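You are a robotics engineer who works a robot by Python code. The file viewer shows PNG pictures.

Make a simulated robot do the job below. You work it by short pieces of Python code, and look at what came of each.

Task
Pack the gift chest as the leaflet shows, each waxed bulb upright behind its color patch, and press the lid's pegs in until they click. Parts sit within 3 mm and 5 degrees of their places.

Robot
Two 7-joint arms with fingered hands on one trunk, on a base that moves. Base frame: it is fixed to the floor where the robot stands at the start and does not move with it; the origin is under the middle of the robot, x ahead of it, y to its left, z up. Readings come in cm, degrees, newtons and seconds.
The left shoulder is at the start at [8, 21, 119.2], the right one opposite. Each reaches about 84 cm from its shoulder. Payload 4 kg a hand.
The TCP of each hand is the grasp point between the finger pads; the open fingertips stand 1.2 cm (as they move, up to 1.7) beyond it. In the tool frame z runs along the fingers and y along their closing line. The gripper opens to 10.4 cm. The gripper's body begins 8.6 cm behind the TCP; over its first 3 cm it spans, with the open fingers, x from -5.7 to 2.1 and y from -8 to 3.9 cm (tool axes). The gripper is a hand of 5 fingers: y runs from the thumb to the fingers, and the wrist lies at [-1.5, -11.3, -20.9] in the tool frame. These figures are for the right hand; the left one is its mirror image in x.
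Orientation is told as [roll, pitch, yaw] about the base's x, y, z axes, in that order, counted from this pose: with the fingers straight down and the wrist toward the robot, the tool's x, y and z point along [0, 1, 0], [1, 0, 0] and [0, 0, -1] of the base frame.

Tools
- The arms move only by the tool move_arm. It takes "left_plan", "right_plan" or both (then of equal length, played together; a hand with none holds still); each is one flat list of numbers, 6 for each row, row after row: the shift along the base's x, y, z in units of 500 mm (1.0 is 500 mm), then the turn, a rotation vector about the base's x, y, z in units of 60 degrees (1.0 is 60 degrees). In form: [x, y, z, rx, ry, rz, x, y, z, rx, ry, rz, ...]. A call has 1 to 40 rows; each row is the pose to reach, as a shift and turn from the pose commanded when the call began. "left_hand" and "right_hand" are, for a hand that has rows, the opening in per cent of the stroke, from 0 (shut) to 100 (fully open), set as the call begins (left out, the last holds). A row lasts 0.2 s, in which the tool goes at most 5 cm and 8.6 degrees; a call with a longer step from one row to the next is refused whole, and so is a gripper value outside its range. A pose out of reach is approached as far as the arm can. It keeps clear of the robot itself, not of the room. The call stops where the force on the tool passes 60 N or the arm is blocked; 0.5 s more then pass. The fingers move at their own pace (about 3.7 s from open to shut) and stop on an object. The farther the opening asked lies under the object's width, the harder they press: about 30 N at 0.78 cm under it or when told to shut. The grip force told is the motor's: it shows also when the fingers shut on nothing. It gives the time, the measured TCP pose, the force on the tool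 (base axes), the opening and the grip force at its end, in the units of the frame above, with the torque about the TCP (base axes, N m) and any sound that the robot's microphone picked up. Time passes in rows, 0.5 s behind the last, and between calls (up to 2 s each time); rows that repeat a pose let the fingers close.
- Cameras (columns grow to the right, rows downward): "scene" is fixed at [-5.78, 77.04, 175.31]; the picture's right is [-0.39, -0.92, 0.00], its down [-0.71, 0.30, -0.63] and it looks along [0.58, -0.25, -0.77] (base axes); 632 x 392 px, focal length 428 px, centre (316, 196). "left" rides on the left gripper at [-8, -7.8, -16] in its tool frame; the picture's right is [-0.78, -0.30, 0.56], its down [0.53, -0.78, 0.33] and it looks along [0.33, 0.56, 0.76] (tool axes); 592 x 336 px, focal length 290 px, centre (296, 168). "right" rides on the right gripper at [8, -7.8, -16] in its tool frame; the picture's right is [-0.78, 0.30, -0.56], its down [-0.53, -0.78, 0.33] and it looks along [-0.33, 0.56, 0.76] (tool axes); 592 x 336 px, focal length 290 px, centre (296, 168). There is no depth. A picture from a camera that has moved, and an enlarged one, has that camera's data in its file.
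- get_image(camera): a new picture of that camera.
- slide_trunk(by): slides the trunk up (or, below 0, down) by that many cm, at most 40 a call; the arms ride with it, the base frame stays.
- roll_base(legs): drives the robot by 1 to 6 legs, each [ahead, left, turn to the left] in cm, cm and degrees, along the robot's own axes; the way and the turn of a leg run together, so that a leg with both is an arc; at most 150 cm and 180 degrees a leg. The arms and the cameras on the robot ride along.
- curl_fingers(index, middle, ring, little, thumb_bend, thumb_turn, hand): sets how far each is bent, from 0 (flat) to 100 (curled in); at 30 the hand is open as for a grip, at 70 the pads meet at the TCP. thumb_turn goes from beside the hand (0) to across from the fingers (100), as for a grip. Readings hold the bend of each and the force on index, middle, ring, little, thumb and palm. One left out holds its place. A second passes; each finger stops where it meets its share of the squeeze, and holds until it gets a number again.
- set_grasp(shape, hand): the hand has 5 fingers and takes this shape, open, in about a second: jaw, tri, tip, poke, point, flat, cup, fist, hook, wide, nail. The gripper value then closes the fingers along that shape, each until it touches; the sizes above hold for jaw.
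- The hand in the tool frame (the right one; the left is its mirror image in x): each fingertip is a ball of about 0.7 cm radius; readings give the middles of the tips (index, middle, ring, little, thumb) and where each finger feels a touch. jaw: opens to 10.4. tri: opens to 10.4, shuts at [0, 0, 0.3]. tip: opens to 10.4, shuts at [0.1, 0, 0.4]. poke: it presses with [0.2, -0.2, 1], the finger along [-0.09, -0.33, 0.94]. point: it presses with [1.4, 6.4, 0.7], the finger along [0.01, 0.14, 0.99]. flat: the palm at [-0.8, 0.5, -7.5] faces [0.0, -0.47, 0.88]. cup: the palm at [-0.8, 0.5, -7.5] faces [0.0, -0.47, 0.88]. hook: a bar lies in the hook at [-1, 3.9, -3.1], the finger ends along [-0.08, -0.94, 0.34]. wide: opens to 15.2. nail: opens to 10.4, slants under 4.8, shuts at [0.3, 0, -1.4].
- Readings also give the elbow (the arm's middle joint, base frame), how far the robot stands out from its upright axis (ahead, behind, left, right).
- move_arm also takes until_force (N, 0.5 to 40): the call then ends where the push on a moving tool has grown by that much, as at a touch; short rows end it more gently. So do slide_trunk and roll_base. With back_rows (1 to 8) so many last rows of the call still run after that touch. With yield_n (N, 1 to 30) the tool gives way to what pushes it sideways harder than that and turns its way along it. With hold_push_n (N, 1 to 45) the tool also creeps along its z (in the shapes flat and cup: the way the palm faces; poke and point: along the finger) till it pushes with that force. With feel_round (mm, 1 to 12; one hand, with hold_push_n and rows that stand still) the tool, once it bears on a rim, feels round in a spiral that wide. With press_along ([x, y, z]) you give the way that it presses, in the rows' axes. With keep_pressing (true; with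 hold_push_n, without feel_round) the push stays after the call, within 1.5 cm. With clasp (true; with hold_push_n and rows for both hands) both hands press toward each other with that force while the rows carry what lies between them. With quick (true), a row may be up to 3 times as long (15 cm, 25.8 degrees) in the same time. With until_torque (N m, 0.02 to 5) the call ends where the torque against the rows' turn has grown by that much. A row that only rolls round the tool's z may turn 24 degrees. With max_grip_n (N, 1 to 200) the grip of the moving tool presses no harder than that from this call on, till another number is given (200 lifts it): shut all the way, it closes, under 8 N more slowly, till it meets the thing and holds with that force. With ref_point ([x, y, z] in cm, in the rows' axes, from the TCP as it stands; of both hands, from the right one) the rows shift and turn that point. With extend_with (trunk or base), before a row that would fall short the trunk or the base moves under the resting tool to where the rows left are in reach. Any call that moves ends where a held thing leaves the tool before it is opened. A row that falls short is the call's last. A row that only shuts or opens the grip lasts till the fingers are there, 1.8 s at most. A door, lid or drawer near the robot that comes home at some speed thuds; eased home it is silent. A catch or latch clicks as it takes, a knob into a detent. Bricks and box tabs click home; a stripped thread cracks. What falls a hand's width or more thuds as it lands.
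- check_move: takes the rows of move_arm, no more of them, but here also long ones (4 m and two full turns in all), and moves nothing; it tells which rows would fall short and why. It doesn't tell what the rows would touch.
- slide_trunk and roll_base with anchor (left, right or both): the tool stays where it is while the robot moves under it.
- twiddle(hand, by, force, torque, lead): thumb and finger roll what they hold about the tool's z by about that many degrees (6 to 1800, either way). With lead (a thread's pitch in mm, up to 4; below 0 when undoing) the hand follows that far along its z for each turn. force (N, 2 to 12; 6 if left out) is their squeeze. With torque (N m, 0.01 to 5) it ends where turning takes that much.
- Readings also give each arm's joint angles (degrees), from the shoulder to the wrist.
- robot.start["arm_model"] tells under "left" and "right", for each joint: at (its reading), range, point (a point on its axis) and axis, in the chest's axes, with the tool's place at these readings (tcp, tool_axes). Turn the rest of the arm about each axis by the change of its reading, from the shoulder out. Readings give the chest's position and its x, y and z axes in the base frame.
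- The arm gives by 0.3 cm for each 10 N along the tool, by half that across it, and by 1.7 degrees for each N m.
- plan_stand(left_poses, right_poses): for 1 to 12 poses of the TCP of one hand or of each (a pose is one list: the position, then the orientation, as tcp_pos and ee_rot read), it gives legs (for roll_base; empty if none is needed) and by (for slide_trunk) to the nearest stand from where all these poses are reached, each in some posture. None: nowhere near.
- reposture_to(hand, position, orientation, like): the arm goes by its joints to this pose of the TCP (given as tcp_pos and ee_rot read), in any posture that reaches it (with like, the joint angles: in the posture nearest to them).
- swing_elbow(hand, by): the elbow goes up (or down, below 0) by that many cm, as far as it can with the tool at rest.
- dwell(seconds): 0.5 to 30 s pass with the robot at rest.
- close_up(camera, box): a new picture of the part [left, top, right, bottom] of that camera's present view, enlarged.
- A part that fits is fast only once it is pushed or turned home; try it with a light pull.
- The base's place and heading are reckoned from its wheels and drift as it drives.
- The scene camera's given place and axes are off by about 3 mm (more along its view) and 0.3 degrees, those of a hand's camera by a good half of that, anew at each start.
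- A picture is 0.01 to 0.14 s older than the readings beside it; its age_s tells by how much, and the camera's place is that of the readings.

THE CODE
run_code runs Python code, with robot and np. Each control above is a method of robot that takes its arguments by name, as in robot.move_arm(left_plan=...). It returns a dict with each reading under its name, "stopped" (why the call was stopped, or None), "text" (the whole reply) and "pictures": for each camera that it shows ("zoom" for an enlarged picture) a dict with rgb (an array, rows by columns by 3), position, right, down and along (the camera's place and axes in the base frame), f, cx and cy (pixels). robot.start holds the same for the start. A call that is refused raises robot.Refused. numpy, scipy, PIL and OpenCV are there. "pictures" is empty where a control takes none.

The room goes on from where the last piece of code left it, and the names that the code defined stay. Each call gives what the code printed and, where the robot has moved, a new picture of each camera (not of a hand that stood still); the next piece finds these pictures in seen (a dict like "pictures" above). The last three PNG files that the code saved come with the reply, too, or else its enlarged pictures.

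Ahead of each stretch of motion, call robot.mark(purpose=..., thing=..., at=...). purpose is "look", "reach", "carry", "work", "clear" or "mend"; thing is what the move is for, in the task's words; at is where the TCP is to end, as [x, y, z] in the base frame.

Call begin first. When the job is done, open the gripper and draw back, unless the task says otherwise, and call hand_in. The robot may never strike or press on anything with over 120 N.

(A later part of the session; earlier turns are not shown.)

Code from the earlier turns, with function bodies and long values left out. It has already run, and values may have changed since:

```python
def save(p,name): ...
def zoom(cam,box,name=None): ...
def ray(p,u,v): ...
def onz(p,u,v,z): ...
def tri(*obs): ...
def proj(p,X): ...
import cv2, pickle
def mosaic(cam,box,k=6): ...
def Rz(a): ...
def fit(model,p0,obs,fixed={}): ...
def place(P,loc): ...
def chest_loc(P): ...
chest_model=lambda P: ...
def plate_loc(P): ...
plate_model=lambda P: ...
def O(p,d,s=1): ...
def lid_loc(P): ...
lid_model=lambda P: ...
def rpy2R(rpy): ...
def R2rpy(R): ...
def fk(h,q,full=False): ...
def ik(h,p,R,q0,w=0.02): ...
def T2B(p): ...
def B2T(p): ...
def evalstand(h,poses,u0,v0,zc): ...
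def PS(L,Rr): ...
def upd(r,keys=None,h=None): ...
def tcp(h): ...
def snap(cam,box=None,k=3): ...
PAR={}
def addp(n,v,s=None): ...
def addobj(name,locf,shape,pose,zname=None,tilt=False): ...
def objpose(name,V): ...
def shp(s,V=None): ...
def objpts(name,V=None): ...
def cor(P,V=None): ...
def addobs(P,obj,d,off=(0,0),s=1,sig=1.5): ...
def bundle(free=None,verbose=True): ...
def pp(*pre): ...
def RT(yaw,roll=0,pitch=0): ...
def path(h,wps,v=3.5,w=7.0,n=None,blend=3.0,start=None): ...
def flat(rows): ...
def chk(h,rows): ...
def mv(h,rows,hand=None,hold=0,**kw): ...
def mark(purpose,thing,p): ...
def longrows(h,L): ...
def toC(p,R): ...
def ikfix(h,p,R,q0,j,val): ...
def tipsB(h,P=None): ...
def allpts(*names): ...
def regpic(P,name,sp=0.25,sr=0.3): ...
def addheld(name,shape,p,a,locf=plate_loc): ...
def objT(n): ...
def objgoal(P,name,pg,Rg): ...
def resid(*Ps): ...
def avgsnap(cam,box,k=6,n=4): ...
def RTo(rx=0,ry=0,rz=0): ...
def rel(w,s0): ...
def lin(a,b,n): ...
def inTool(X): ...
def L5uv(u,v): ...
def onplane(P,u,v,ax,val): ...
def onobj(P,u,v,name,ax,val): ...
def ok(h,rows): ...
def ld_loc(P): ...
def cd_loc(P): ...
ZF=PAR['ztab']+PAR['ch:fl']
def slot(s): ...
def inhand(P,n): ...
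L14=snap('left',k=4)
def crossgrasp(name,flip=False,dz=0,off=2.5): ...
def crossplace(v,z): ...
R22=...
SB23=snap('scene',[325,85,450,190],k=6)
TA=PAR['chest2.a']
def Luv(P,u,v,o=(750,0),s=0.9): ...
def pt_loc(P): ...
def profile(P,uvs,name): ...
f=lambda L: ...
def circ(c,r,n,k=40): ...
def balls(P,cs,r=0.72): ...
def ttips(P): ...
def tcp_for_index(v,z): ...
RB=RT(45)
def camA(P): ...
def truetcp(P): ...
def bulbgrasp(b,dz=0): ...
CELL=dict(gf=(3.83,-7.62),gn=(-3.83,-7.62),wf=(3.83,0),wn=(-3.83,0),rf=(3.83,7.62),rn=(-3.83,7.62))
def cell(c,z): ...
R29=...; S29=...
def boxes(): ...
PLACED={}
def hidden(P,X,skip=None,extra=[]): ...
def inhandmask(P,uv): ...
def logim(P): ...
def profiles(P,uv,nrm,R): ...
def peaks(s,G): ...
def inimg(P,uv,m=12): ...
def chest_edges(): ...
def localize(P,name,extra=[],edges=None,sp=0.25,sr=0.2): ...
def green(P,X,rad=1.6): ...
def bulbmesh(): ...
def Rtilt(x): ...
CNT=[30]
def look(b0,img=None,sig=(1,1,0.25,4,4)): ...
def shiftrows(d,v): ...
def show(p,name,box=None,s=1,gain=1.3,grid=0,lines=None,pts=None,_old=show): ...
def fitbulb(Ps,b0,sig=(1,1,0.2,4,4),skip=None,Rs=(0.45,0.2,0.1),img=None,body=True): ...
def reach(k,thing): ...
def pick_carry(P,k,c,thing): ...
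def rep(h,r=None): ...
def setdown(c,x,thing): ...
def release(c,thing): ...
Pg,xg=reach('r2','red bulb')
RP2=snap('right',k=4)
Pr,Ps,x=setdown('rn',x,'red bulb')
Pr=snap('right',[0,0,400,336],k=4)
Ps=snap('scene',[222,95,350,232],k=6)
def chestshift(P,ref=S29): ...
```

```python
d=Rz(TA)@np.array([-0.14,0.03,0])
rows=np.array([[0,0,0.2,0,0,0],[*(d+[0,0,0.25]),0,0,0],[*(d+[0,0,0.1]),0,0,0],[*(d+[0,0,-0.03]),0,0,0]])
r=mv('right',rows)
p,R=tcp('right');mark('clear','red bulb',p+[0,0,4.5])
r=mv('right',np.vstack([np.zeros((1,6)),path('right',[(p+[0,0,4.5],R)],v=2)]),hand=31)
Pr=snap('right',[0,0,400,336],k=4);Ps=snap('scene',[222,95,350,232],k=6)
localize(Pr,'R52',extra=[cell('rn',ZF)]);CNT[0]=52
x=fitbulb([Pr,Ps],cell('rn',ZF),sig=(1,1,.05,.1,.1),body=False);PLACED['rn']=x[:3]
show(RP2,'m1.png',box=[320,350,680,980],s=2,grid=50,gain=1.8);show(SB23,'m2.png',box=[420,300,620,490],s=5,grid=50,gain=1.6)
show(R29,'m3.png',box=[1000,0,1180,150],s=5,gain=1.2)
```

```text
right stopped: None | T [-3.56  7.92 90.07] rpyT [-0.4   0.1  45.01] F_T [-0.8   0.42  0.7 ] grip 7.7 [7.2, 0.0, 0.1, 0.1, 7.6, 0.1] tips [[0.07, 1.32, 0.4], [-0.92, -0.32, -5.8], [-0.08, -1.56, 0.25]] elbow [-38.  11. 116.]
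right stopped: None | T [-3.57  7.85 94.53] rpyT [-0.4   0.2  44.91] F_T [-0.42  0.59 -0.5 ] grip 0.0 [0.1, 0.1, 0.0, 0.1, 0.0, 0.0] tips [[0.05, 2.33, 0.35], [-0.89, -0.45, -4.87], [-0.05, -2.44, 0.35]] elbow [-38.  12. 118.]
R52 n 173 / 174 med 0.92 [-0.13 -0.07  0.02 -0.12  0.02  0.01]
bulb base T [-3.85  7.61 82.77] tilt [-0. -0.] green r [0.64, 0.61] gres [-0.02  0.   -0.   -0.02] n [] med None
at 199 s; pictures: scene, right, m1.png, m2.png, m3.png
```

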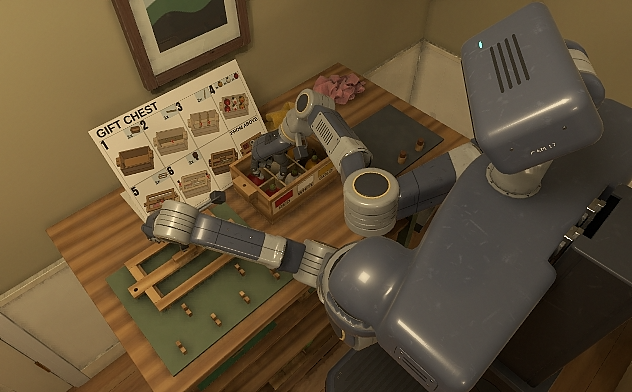

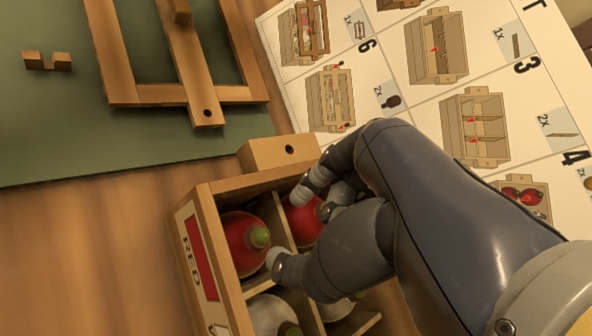

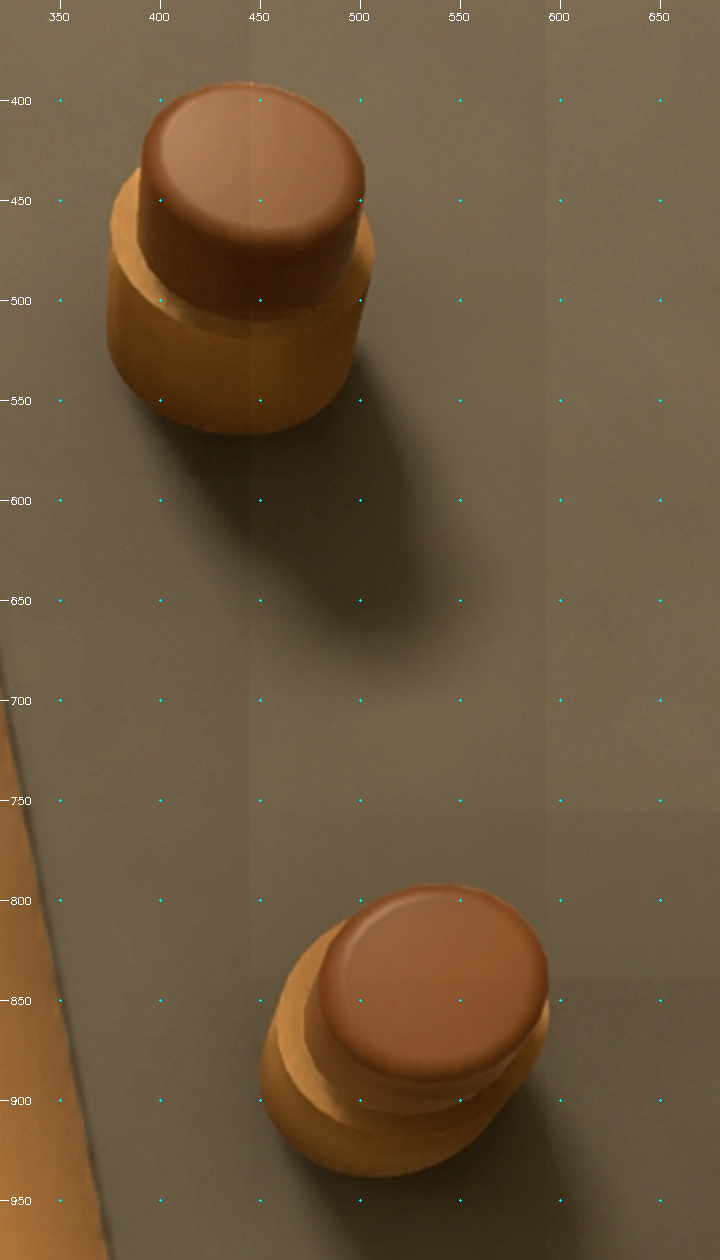

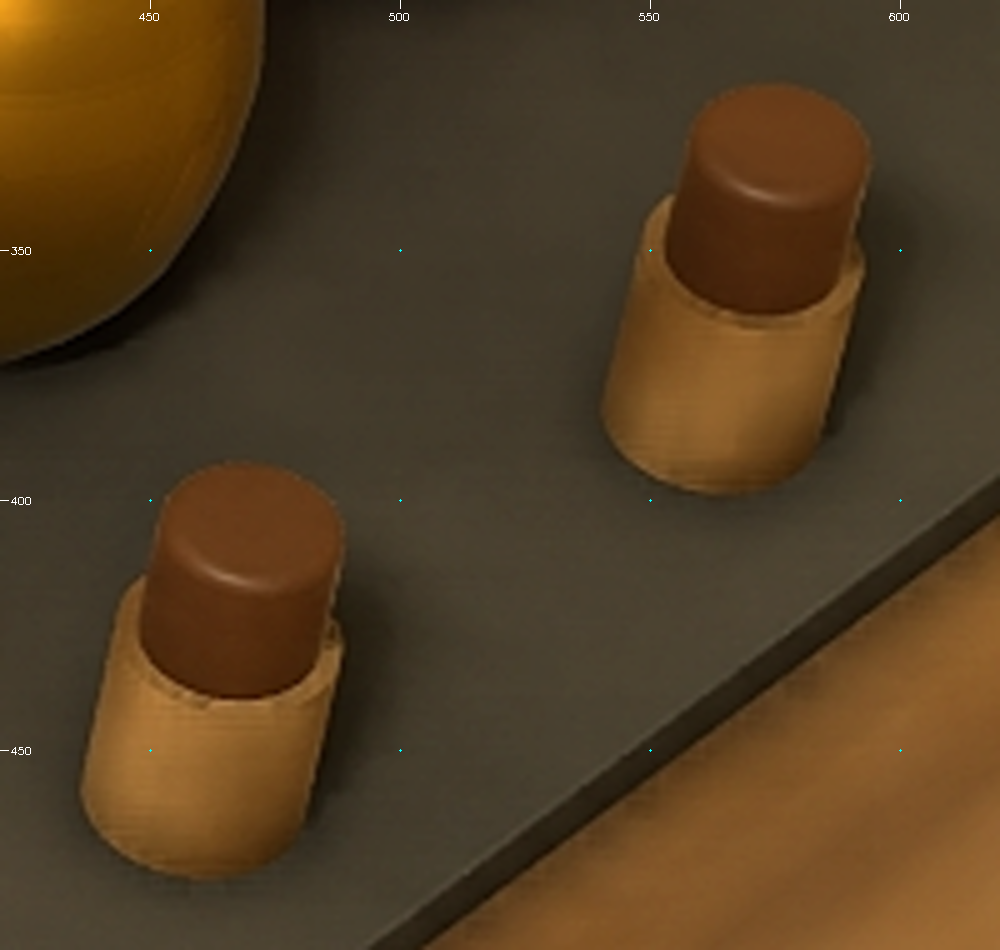

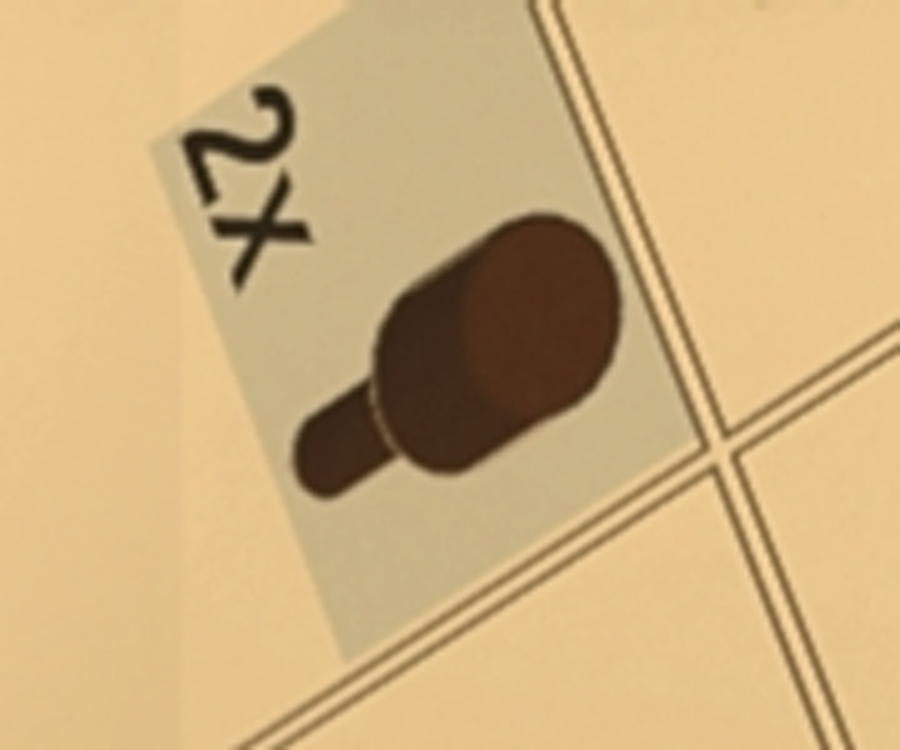

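```python
addp('peg:H',4,0.5);regpic(RP2,'RP2',0.15,0.15)
for k,a,b in (('p1',(252,527),(254,163)),('p2',(778,146),(435,982))):
    p=onz(cor(SB23),a[0]/5+420,a[1]/5+300,86.9);addobj(k,pt_loc,'peg',dict(x=p[0],y=p[1],a=0),'zmat')
    addobs(SB23,k,dict(tip=a),(420,300),5,sig=1);addobs(RP2,k,dict(tip=b),(320,350),2)
addobs(R22,'p1',dict(tip=(333,437)),(200,650),1.2);addobs(L14,'p1',dict(tip=(1182,73)),(1020,0),2,sig=3)
bundle(['p1.','p2.','peg:','RP2'],False);pp('peg','RP2')
for k in ('p1','p2'): print(k,B2T(objpts(k)['tip']))
w=objpts('p1')['tip'].copy();w[2]=97
rows=path('right',[(T2B([-6,2,97]),RB),(w,RB)],v=3.5)
if ok('right',np.vstack([rows,rows[-1]+[0,0,-10.7,0,0,0]])):
    mark('reach','peg',w);r=mv('right',rows,hand=34)
    S53=snap('scene',[222,95,350,232],k=6);chestshift(S53)
    for c in CELL: print(c,CELL[c],end=' ');fitbulb([S53],cell(c,ZF),sig=(1,1,.01,.1,.1),body=False)
    show(S53,'m1.png',box=[0,130,768,822],s=1.5)
    L53=snap('left',k=4);show(cor(L53),'m2.png',box=[750,0,2368,1344],s=0.9,grid=100,pts=allpts('lid'))
```

```text
{'peg:H': 3.74, 'RP2.p0': 0.01, 'RP2.r0': 0.0, 'RP2.p1': 0.0, 'RP2.r1': -0.01, 'RP2.p2': 0.01, 'RP2.r2': 0.02}
p1 [-17.63 -30.19  86.64]
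p2 [-17.9  -38.17  86.64]
right stopped: None | T [-17.62 -30.29  97.02] rpyT [ 0.2   0.   45.01] F_T [ 0.06 -0.67  0.3 ] grip 0.1 [0.0, 0.0, 0.1, 0.0, 0.0, 0.0] tips [[-0.07, 2.49, 0.39], [-0.89, -0.31, -4.73], [-0.04, -2.49, 0.28]] elbow [-22. -11. 127.]
earL (np.int64(0), np.int64(0)) 1.0; RED (np.int64(0), np.int64(0)) 1.0; GOLD (np.int64(0), np.int64(0)) 1.0; 
gf (3.83, -7.62) bulb base T [ 3.7  -7.61 82.78] tilt [-0. -0.] green r [0.61] gres [-0. -0.] n [] med None
gn (-3.83, -7.62) bulb base T [-3.84 -7.64 82.78] tilt [ 0. -0.] green r [0.61] gres [-0.  0.] n [] med None
wf (3.83, 0) bulb base T [ 3.79  0.13 82.78] tilt [-0. -0.] green r [0.62] gres [ 0. -0.] n [] med None
wn (-3.83, 0) bulb base T [-3.92 -0.04 82.78] tilt [ 0. -0.] green r [0.62] gres [-0. -0.] n [] med None
rf (3.83, 7.62) bulb base T [ 3.7   7.67 82.78] tilt [-0. -0.] green r [0.62] gres [-0. -0.] n [] med None
rn (-3.83, 7.62) bulb base T [-3.88  7.62 82.78] tilt [-0. -0.] green r [0.61] gres [-0. -0.] n [] med None
at 202 s; pictures: scene, right, m1.png, m2.png
```

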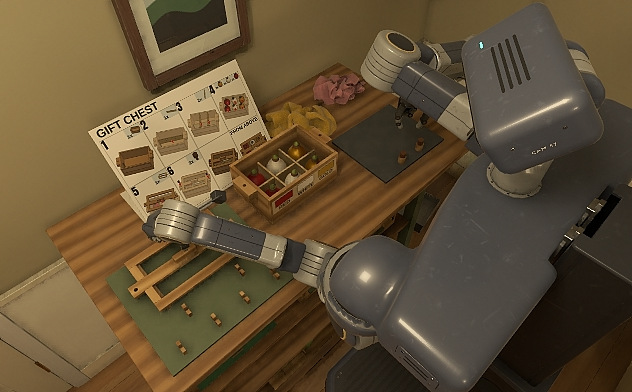

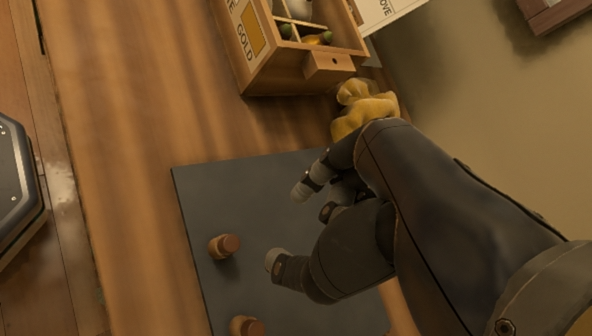

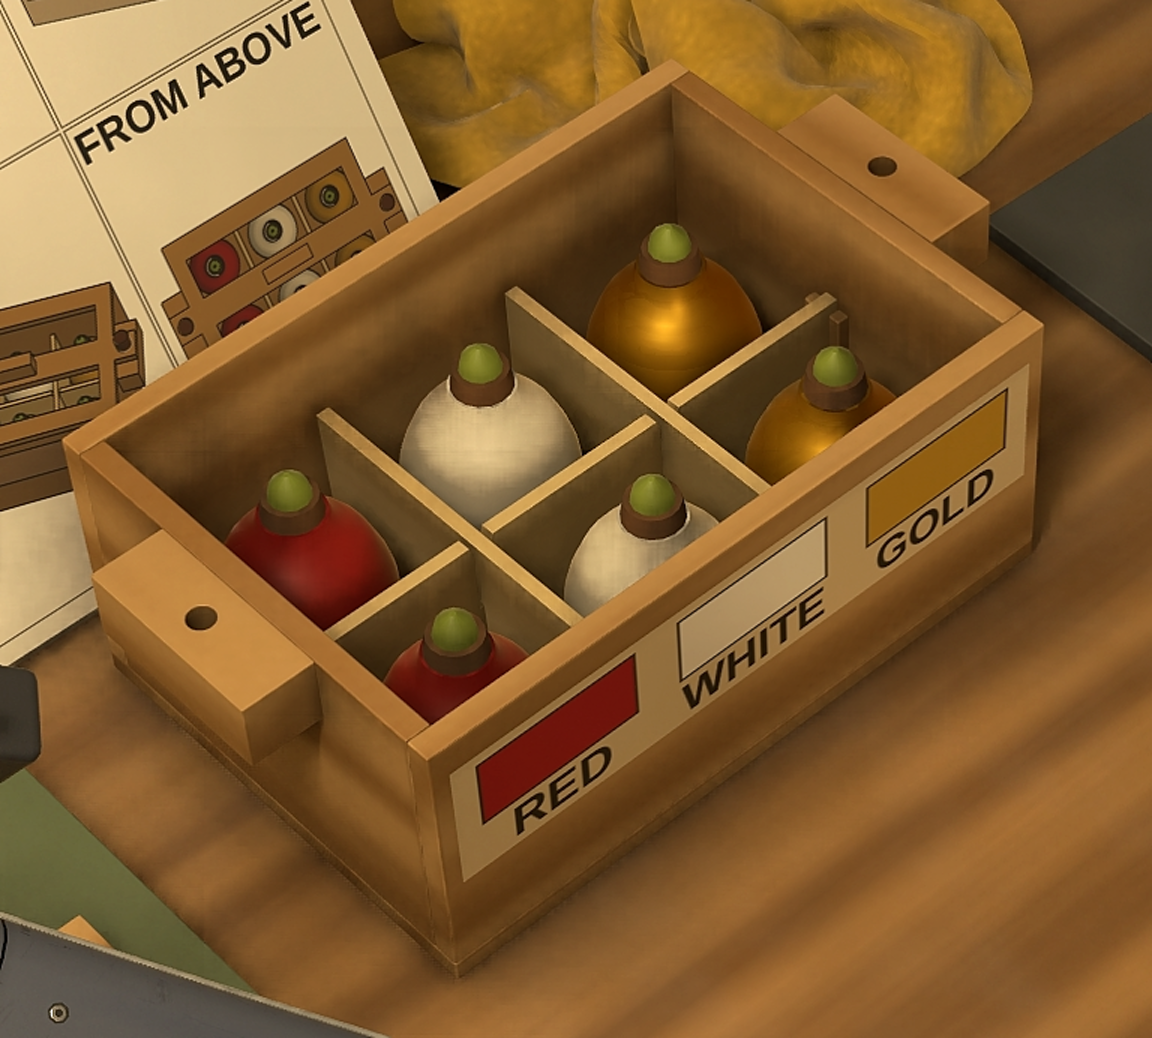

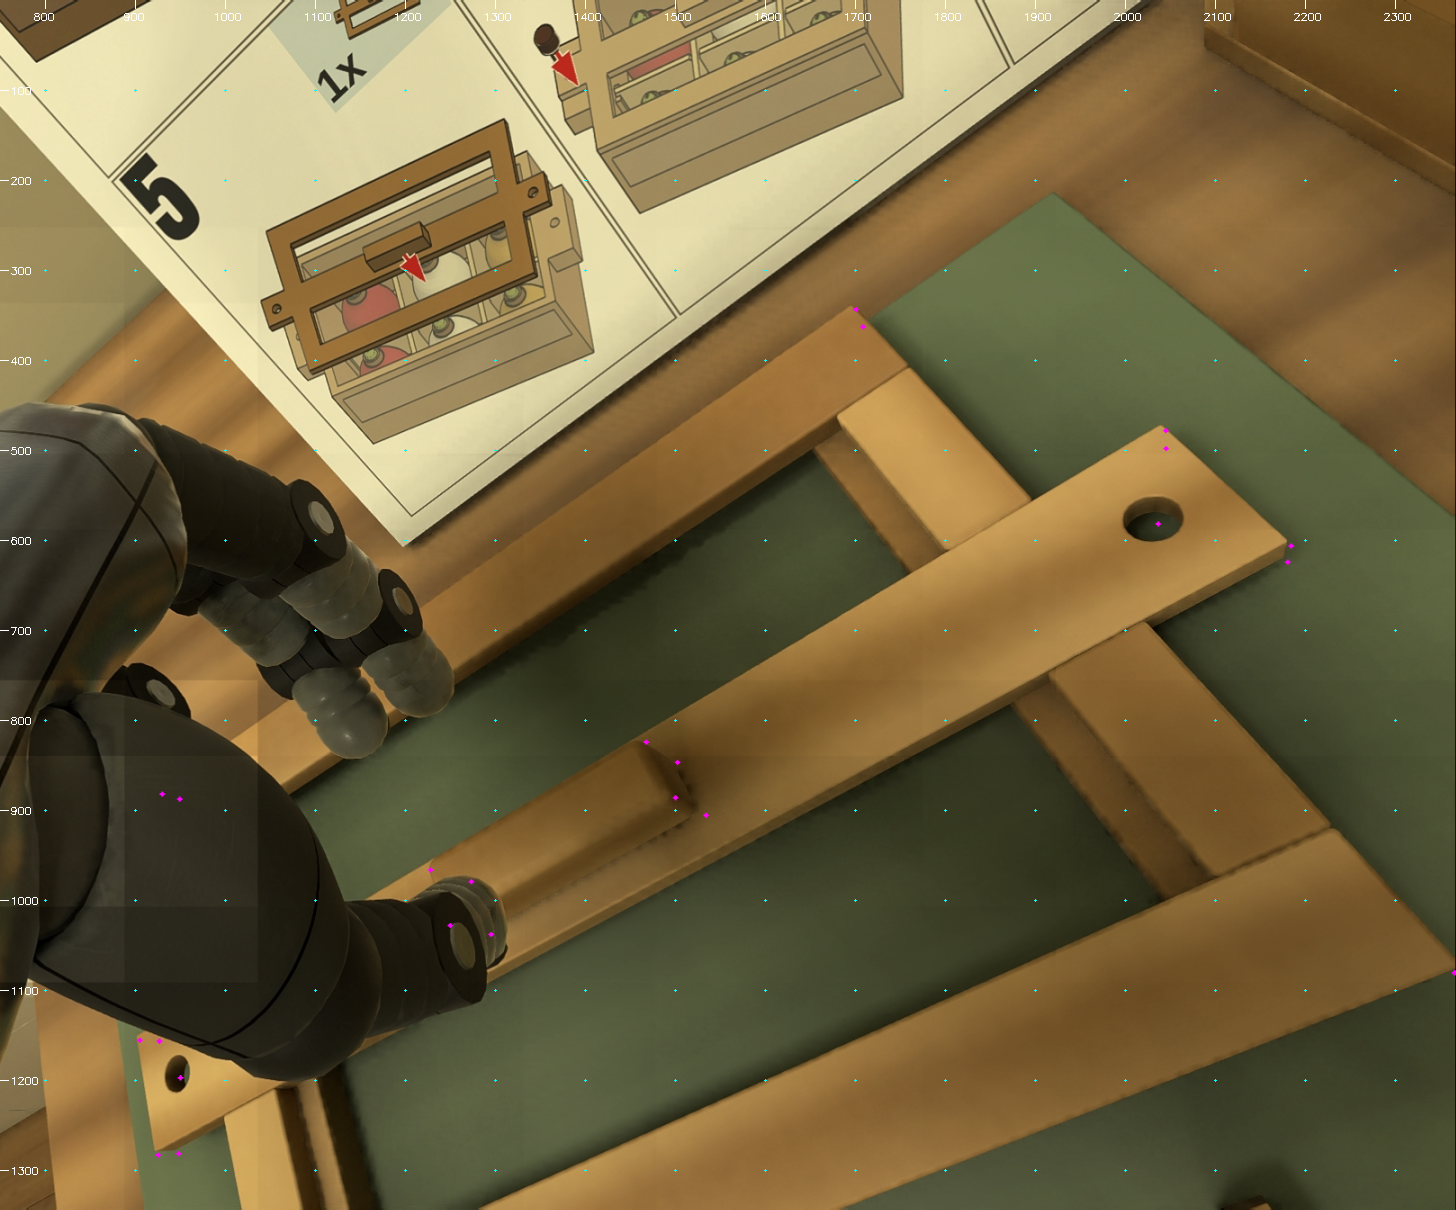

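```python
regpic(L53,'L53');o=(750,0)
addobs(L53,'lid',dict(FR=(851,305),eFR=(1160,425),eNR=(1287,541),hR=(1153,518.5),hL=(177,1073.5),eFL=(136,1037),eNL=(155,1151)),o,0.9)
bundle(['L53'],False);resid(L53);pp('L53')
pl=objpose('lid',PAR)[0];g=(np.array([pl[0],pl[1],86.2]),rpy2R([0,-1.5,PAR['lid.a']-1]));print(B2T(truetcp(L53)[0]),B2T(g[0]))
mark('reach','lid',g[0])
r=mv('left',path('left',[g],v=1.8,start=truetcp(L53)))
r=mv('left',np.zeros((1,6)),hand=0,max_grip_n=10)
L54=snap('left',k=3);show(cor(L54),'m2.png',box=[500,0,1776,1008],grid=100,pts=allpts('lid'))
p,R=tcp('left');ZR=PAR['ztab']+PAR['ch:H']
rows=path('left',[(p+[0,0,11.3],R),(T2B([0,0,97.2]),RT(-1,0,-1.5)),(T2B([0,0,96.2]),RT(-1,0,-1.5))],v=2.2,blend=2.5);print(len(rows),ok('left',rows))
```

```text
L53 lid rms 0.6 {}
{'L53.p0': -0.04, 'L53.r0': 0.02, 'L53.p1': -0.07, 'L53.r1': 0.11, 'L53.p2': -0.08, 'L53.r2': 0.02}
[-2.38 34.58 91.89] [-2.12 34.47 86.2 ]
left stopped: None | T [-2.24 34.55 86.35] rpyT [-0.1  -1.3  -1.69] F_T [-0.08  0.35 -1.1 ] grip 0.1 [0.0, 0.0, 0.1, 0.0, 0.0, 0.1] tips [[-0.85, 2.21, 0.38], [0.97, 2.18, 0.49], [-0.02, -2.36, 0.29]] elbow [-35.  18.  95.]
left stopped: None | T [-2.24 34.57 86.38] rpyT [-0.1  -1.3  -1.69] F_T [-1.33  0.73 -0.5 ] grip 10.7 [3.7, 5.0, 0.0, 0.0, 8.9, 0.0] tips [[-0.86, 1.35, 0.44], [0.85, 1.26, 0.42], [-0.02, -1.26, 0.35]] elbow [-35.  18.  95.]
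    {'left_mean force': [0.13, 0.1, 0.14], 'right_mean force': [0.07, 0.05, -0.09]}
23 True
at 205 s; pictures: scene, left, m2.png
```

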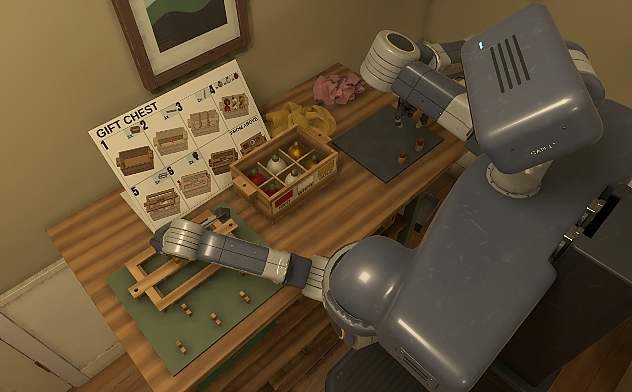

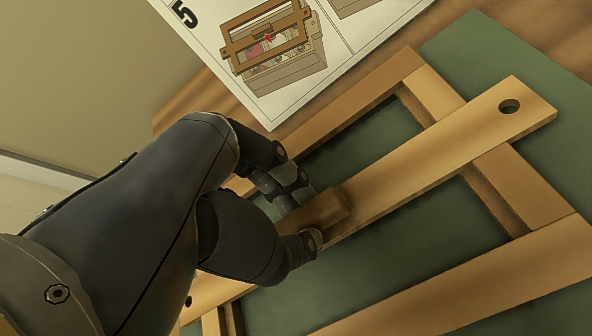

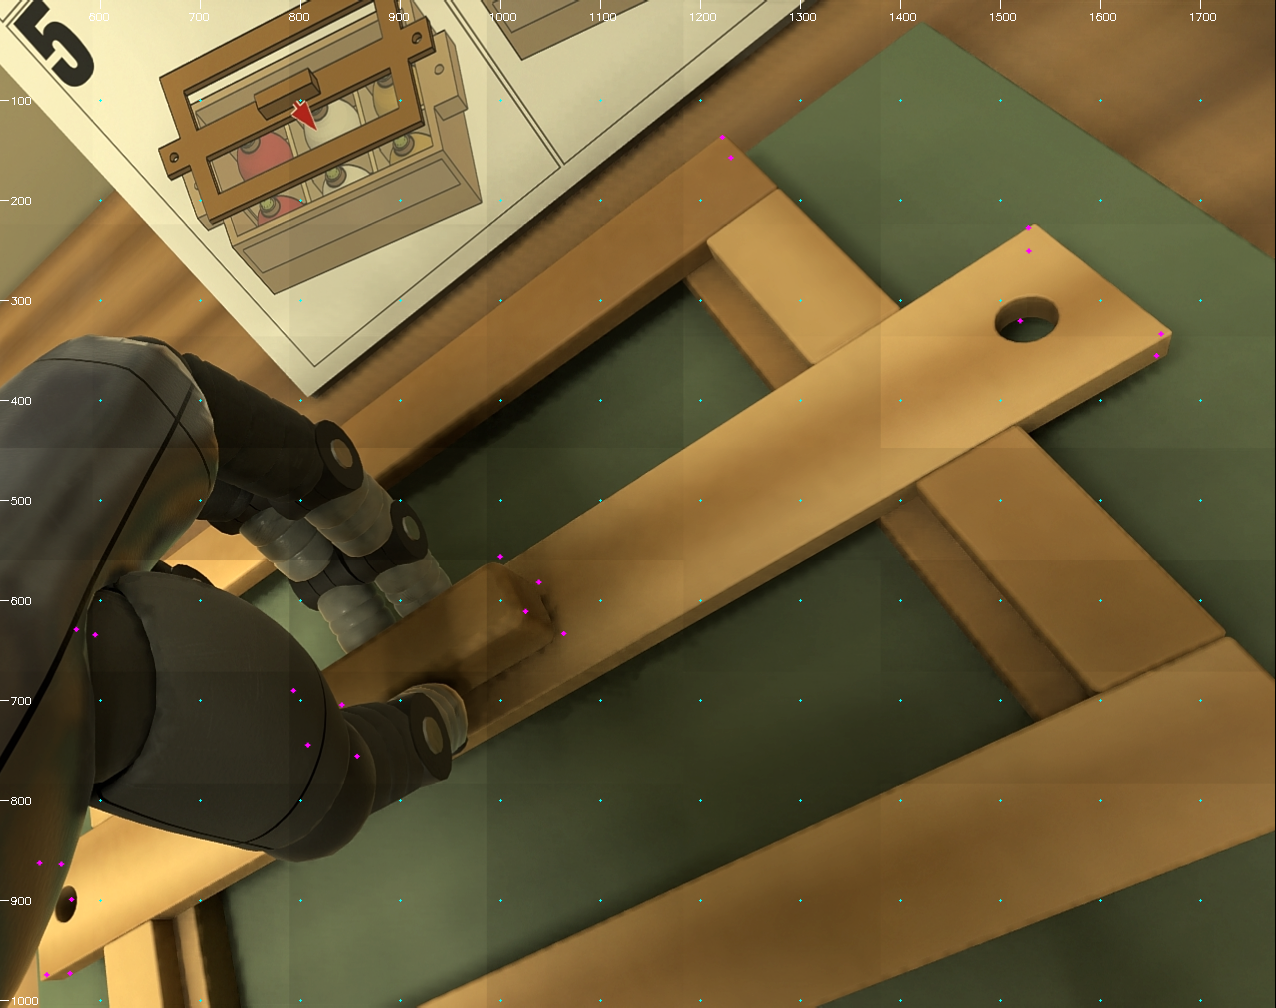

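```python
rows=path('left',[(p+[0,0,11.6],R),(T2B([0,0,97.6]),RT(-1.3,0,-1.5)),(T2B([0,0,96.7]),RT(-1.3,0,-1.5))],v=2.2,blend=2.5)
mark('carry','lid',T2B([0,0,94.8]))
r=mv('left',rows)
L55=snap('left',k=4);S55=snap('scene',[222,95,350,232],k=6);R55=snap('right',[210,0,400,110],k=5)
show(L55,'m1.png',box=[680,0,2368,1344],s=0.9,grid=100,gain=1.6);show(S55,'m2.png',box=[0,60,768,760],s=1.5);show(R55,'m3.png',gain=1.6,s=1.3)
```

```text
left stopped: None | T [ 0.04 -0.29 96.54] rpyT [ 0.1  -2.   -1.69] F_T [-0.22 -0.02 -0.8 ] grip 9.3 [3.3, 4.8, 0.0, 0.1, 8.2, 0.1] tips [[-0.78, 1.4, 0.3], [0.89, 1.27, 0.36], [0.08, -1.29, 0.3]] elbow [-37.   7. 101.]
at 210 s; pictures: scene, left, m1.png, m2.png, m3.png
```

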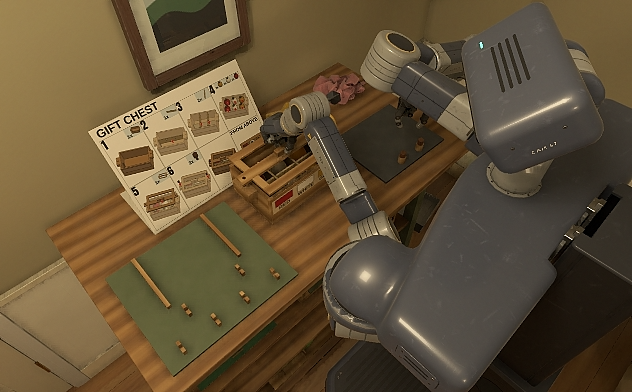

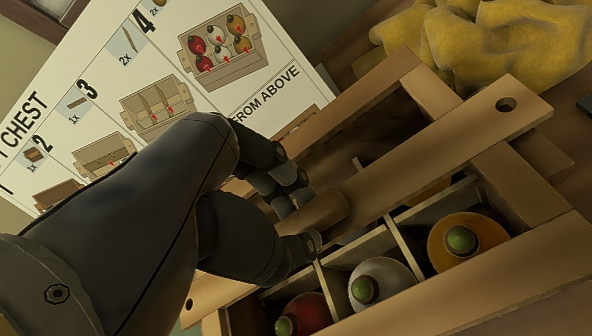

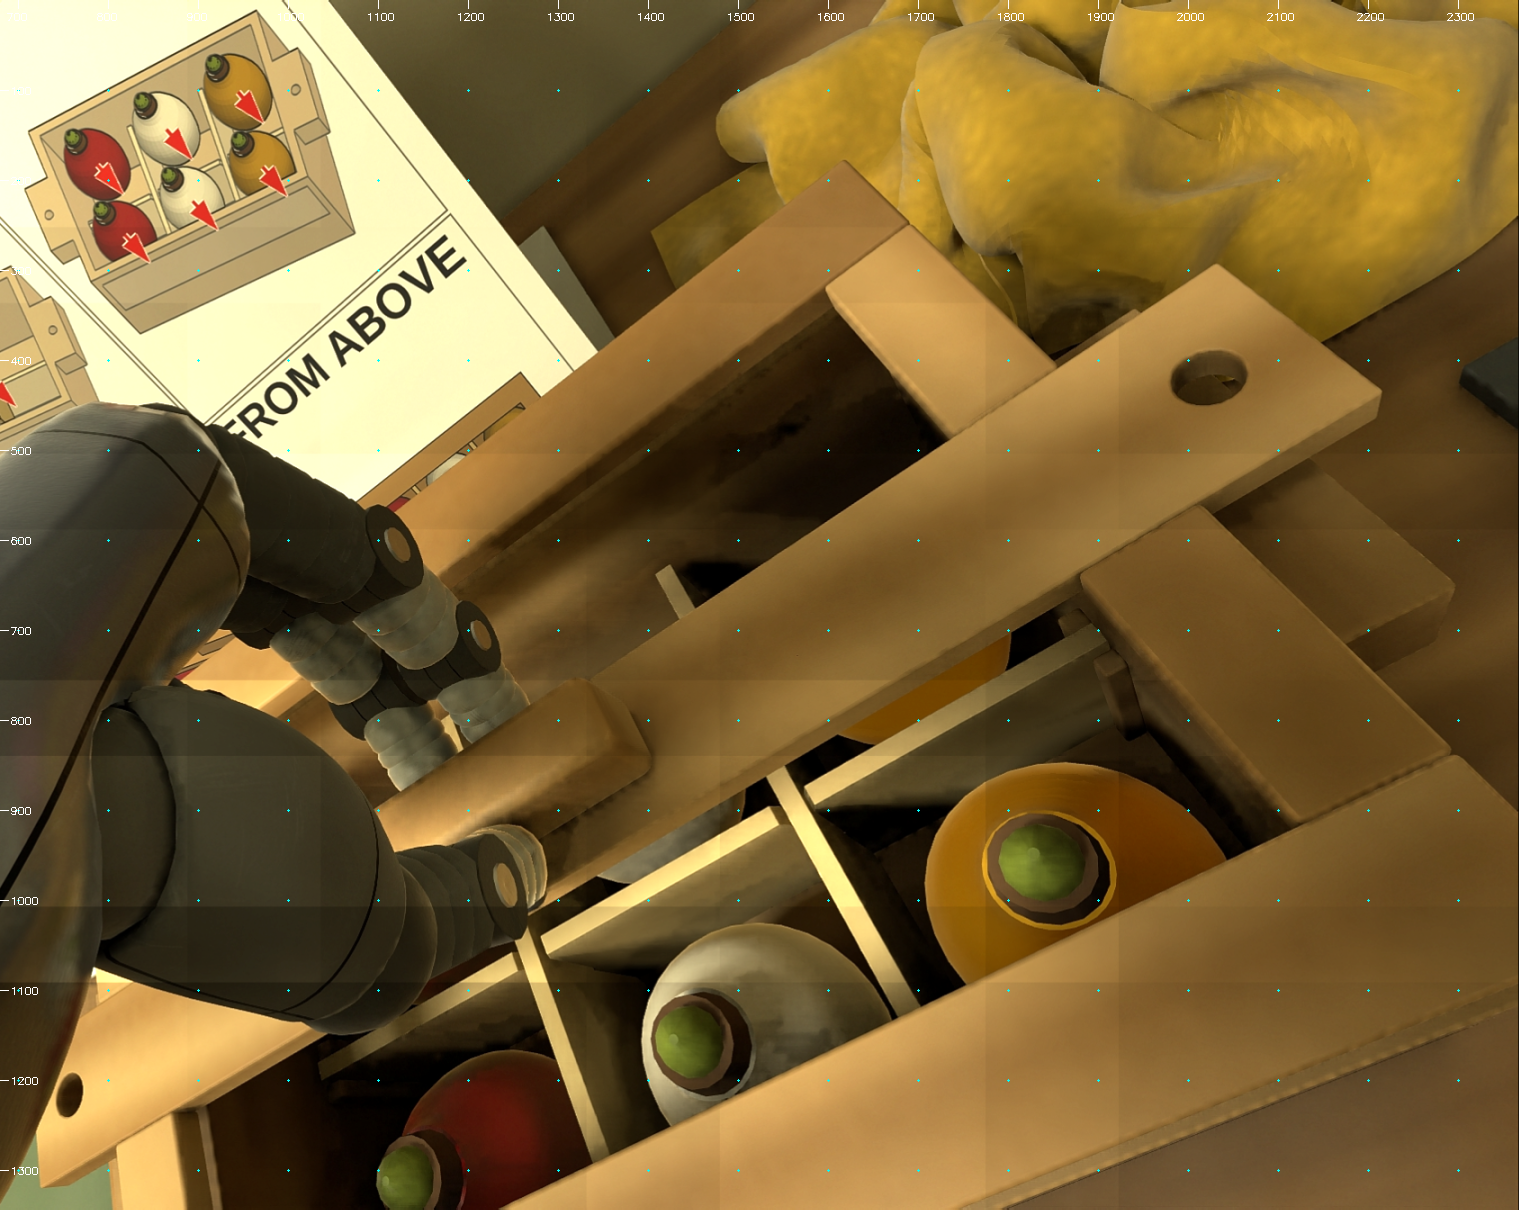

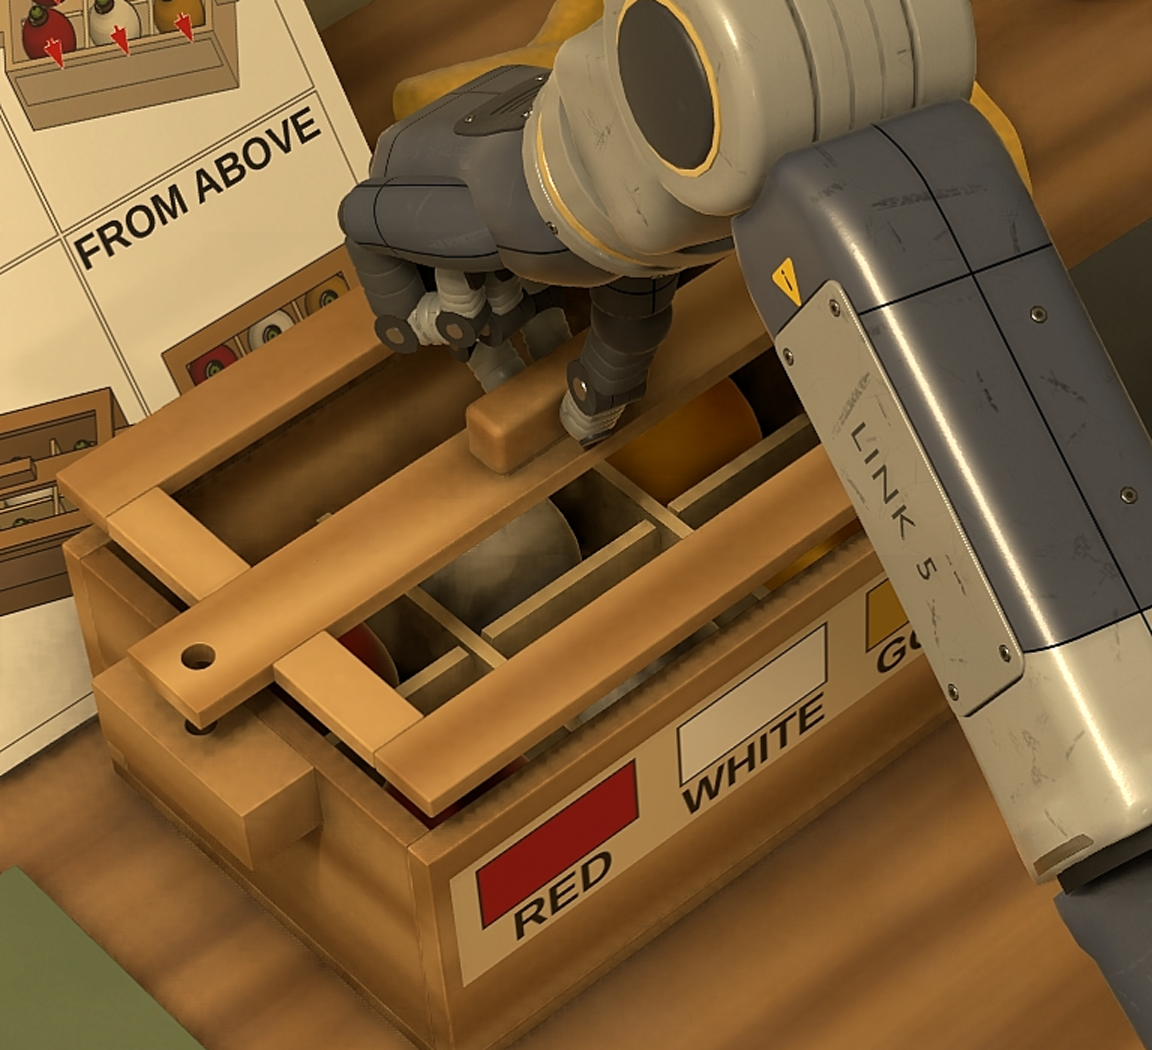

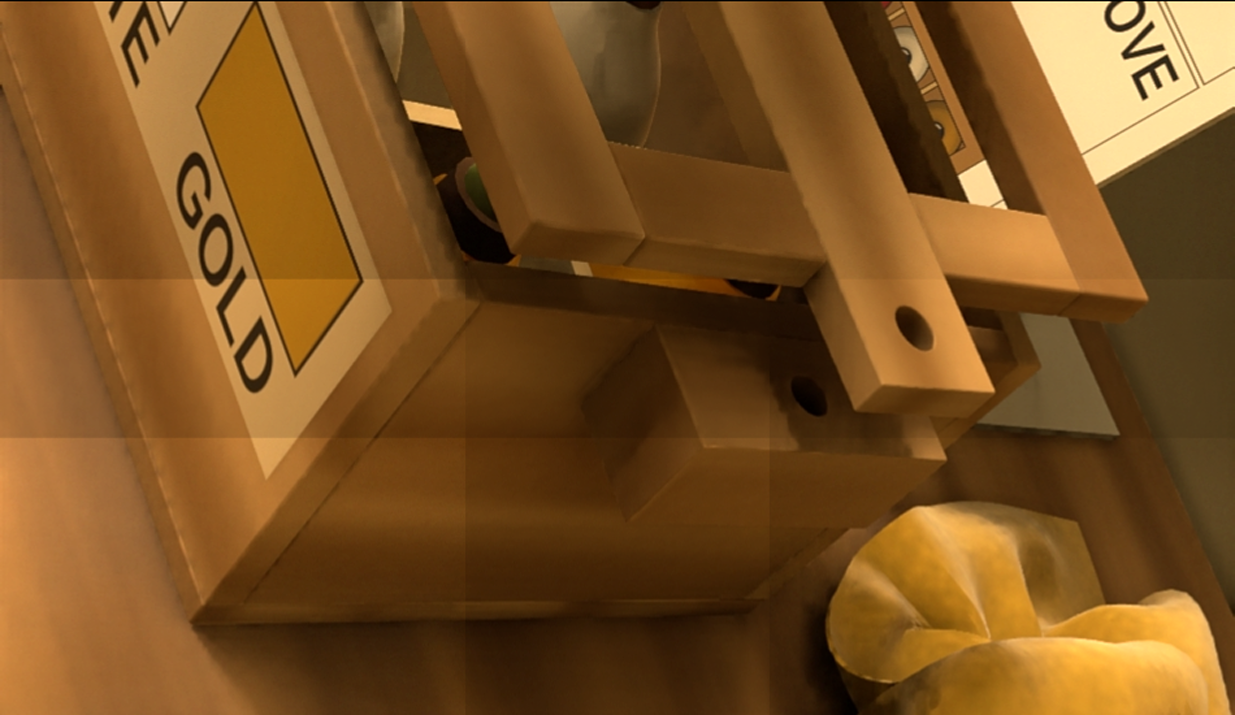

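```python
for k,v in shp('lid').items(): addp('lid2:'+k,v if k!='H' else PAR['lid:t'],0.05)
addheld('lid55','lid2',T2B([0,0,94.2]),TA,lid_loc);regpic(L55,'L55');regpic(R55,'R55');o=(680,0)
addobs(L55,'lid55',dict(FR=(844,159),eFR=(1217,263),eNR=(1382,390),hR=(1209,378),hL=(69,1095),eNL=(42,1187)),o,0.9)
addobs(L55,'chest2',dict(eFR=(1135,309),eNR=(1455,583)),o,0.9)
addobs(L55,'LDs',dict(mRaF=(806,787),mRaN=(816,805),mRbF=(773,806),mRbN=(782,824),mLaF=(541,939),mLaN=(549,958),mLbF=(515,952),mLbN=(522,971),NL=(322,1079)),o,0.9)
addobs(L55,'C1s',dict(NL=(655,575),FL=(670,565)),o,0.9)
addobs(S55,'lid55',dict(FL=(56,474),NL=(429,803),bNL=(432,819),eFL=(128,650),eNL=(196,713),ebNL=(200,729),hL=(198.5,656.5)),(0,60),1.5,sig=1)
addobs(R55,'chest2',dict(hR=(809,396),eNR=(702,446),eFR=(946,459),erNR=(658,327),bNR=(192,625),FR=(1041,366),NR=(441,299)),s=1.3,sig=2)
addobs(R55,'lid55',dict(hR=(914.5,328),eNR=(879,386),eFR=(995,393),FR=(1149,298),NR=(532,222),ebNR=(855,411),bNR=(511,253)),s=1.3)
bundle(['lid55','L55','R55'],False);resid(L55,S55,R55);pp('L55','R55');objT('lid55');inhand(L55,'lid55')
s0=truetcp(L55);a=rel(objgoal(L55,'lid55',T2B([0,0,ZR+0.4]),RTo()),s0);print(a)
if np.abs(a[:2]).max()<1 and np.abs(a[3:]).max()<5:
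    r=mv('left',np.array(lin(0*a,a,5)))
    L56=snap('left',k=4);S56=snap('scene',[222,95,350,232],k=6);R56=snap('right',[210,0,400,110],k=5)
    show(L56,'m1.png',box=[680,0,2368,1344],s=0.9,grid=100,gain=1.6);show(S56,'m2.png',box=[0,330,400,680],s=3,gain=1.5);show(R56,'m3.png',gain=1.8,s=1.3)
```

```text
L55 lid55 rms 1.0 {}
L55 chest2 rms 1.8 {'eNR': [4.0, -0.0]}
L55 LDs rms 1.8 {'mLaN': [-1.0, -5.0]}
L55 C1s rms 1.0 {}
scene lid55 rms 0.6 {}
R55 chest2 rms 1.4 {}
R55 lid55 rms 1.3 {}
{'L55.p0': 0.04, 'L55.r0': -0.01, 'L55.p1': 0.09, 'L55.r1': -0.2, 'L55.p2': -0.15, 'L55.r2': -0.16, 'R55.p0': -0.12, 'R55.r0': -0.01, 'R55.p1': 0.0, 'R55.r1': -0.01, 'R55.p2': 0.11, 'R55.r2': -0.08}
lid55 T [ 0.17 -0.37 94.17] rpyT [-0.27 -1.39  0.11]
normal in tool [0.03 1.   0.01] up [ 0.    0.01 -1.  ] origin [-0.04 -0.06  2.31] tips in obj [[1.41, -0.79, 2.02], [1.33, 0.88, 1.97], [-1.25, 0.15, 1.99]]
[-0.23  0.29 -1.35 -0.25  1.4  -0.11]
left stopped: None | T [ 0.01  0.23 95.22] rpyT [ 0.6  -0.6  -1.39] F_T [ 0.07  0.73 -1.4 ] grip 10.1 [3.3, 4.9, 0.1, 0.0, 8.2, 0.0] tips [[-0.78, 1.4, 0.3], [0.89, 1.27, 0.36], [0.08, -1.29, 0.3]] elbow [-37.   7. 100.]
at 212 s; pictures: scene, left, m1.png, m2.png, m3.png
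```

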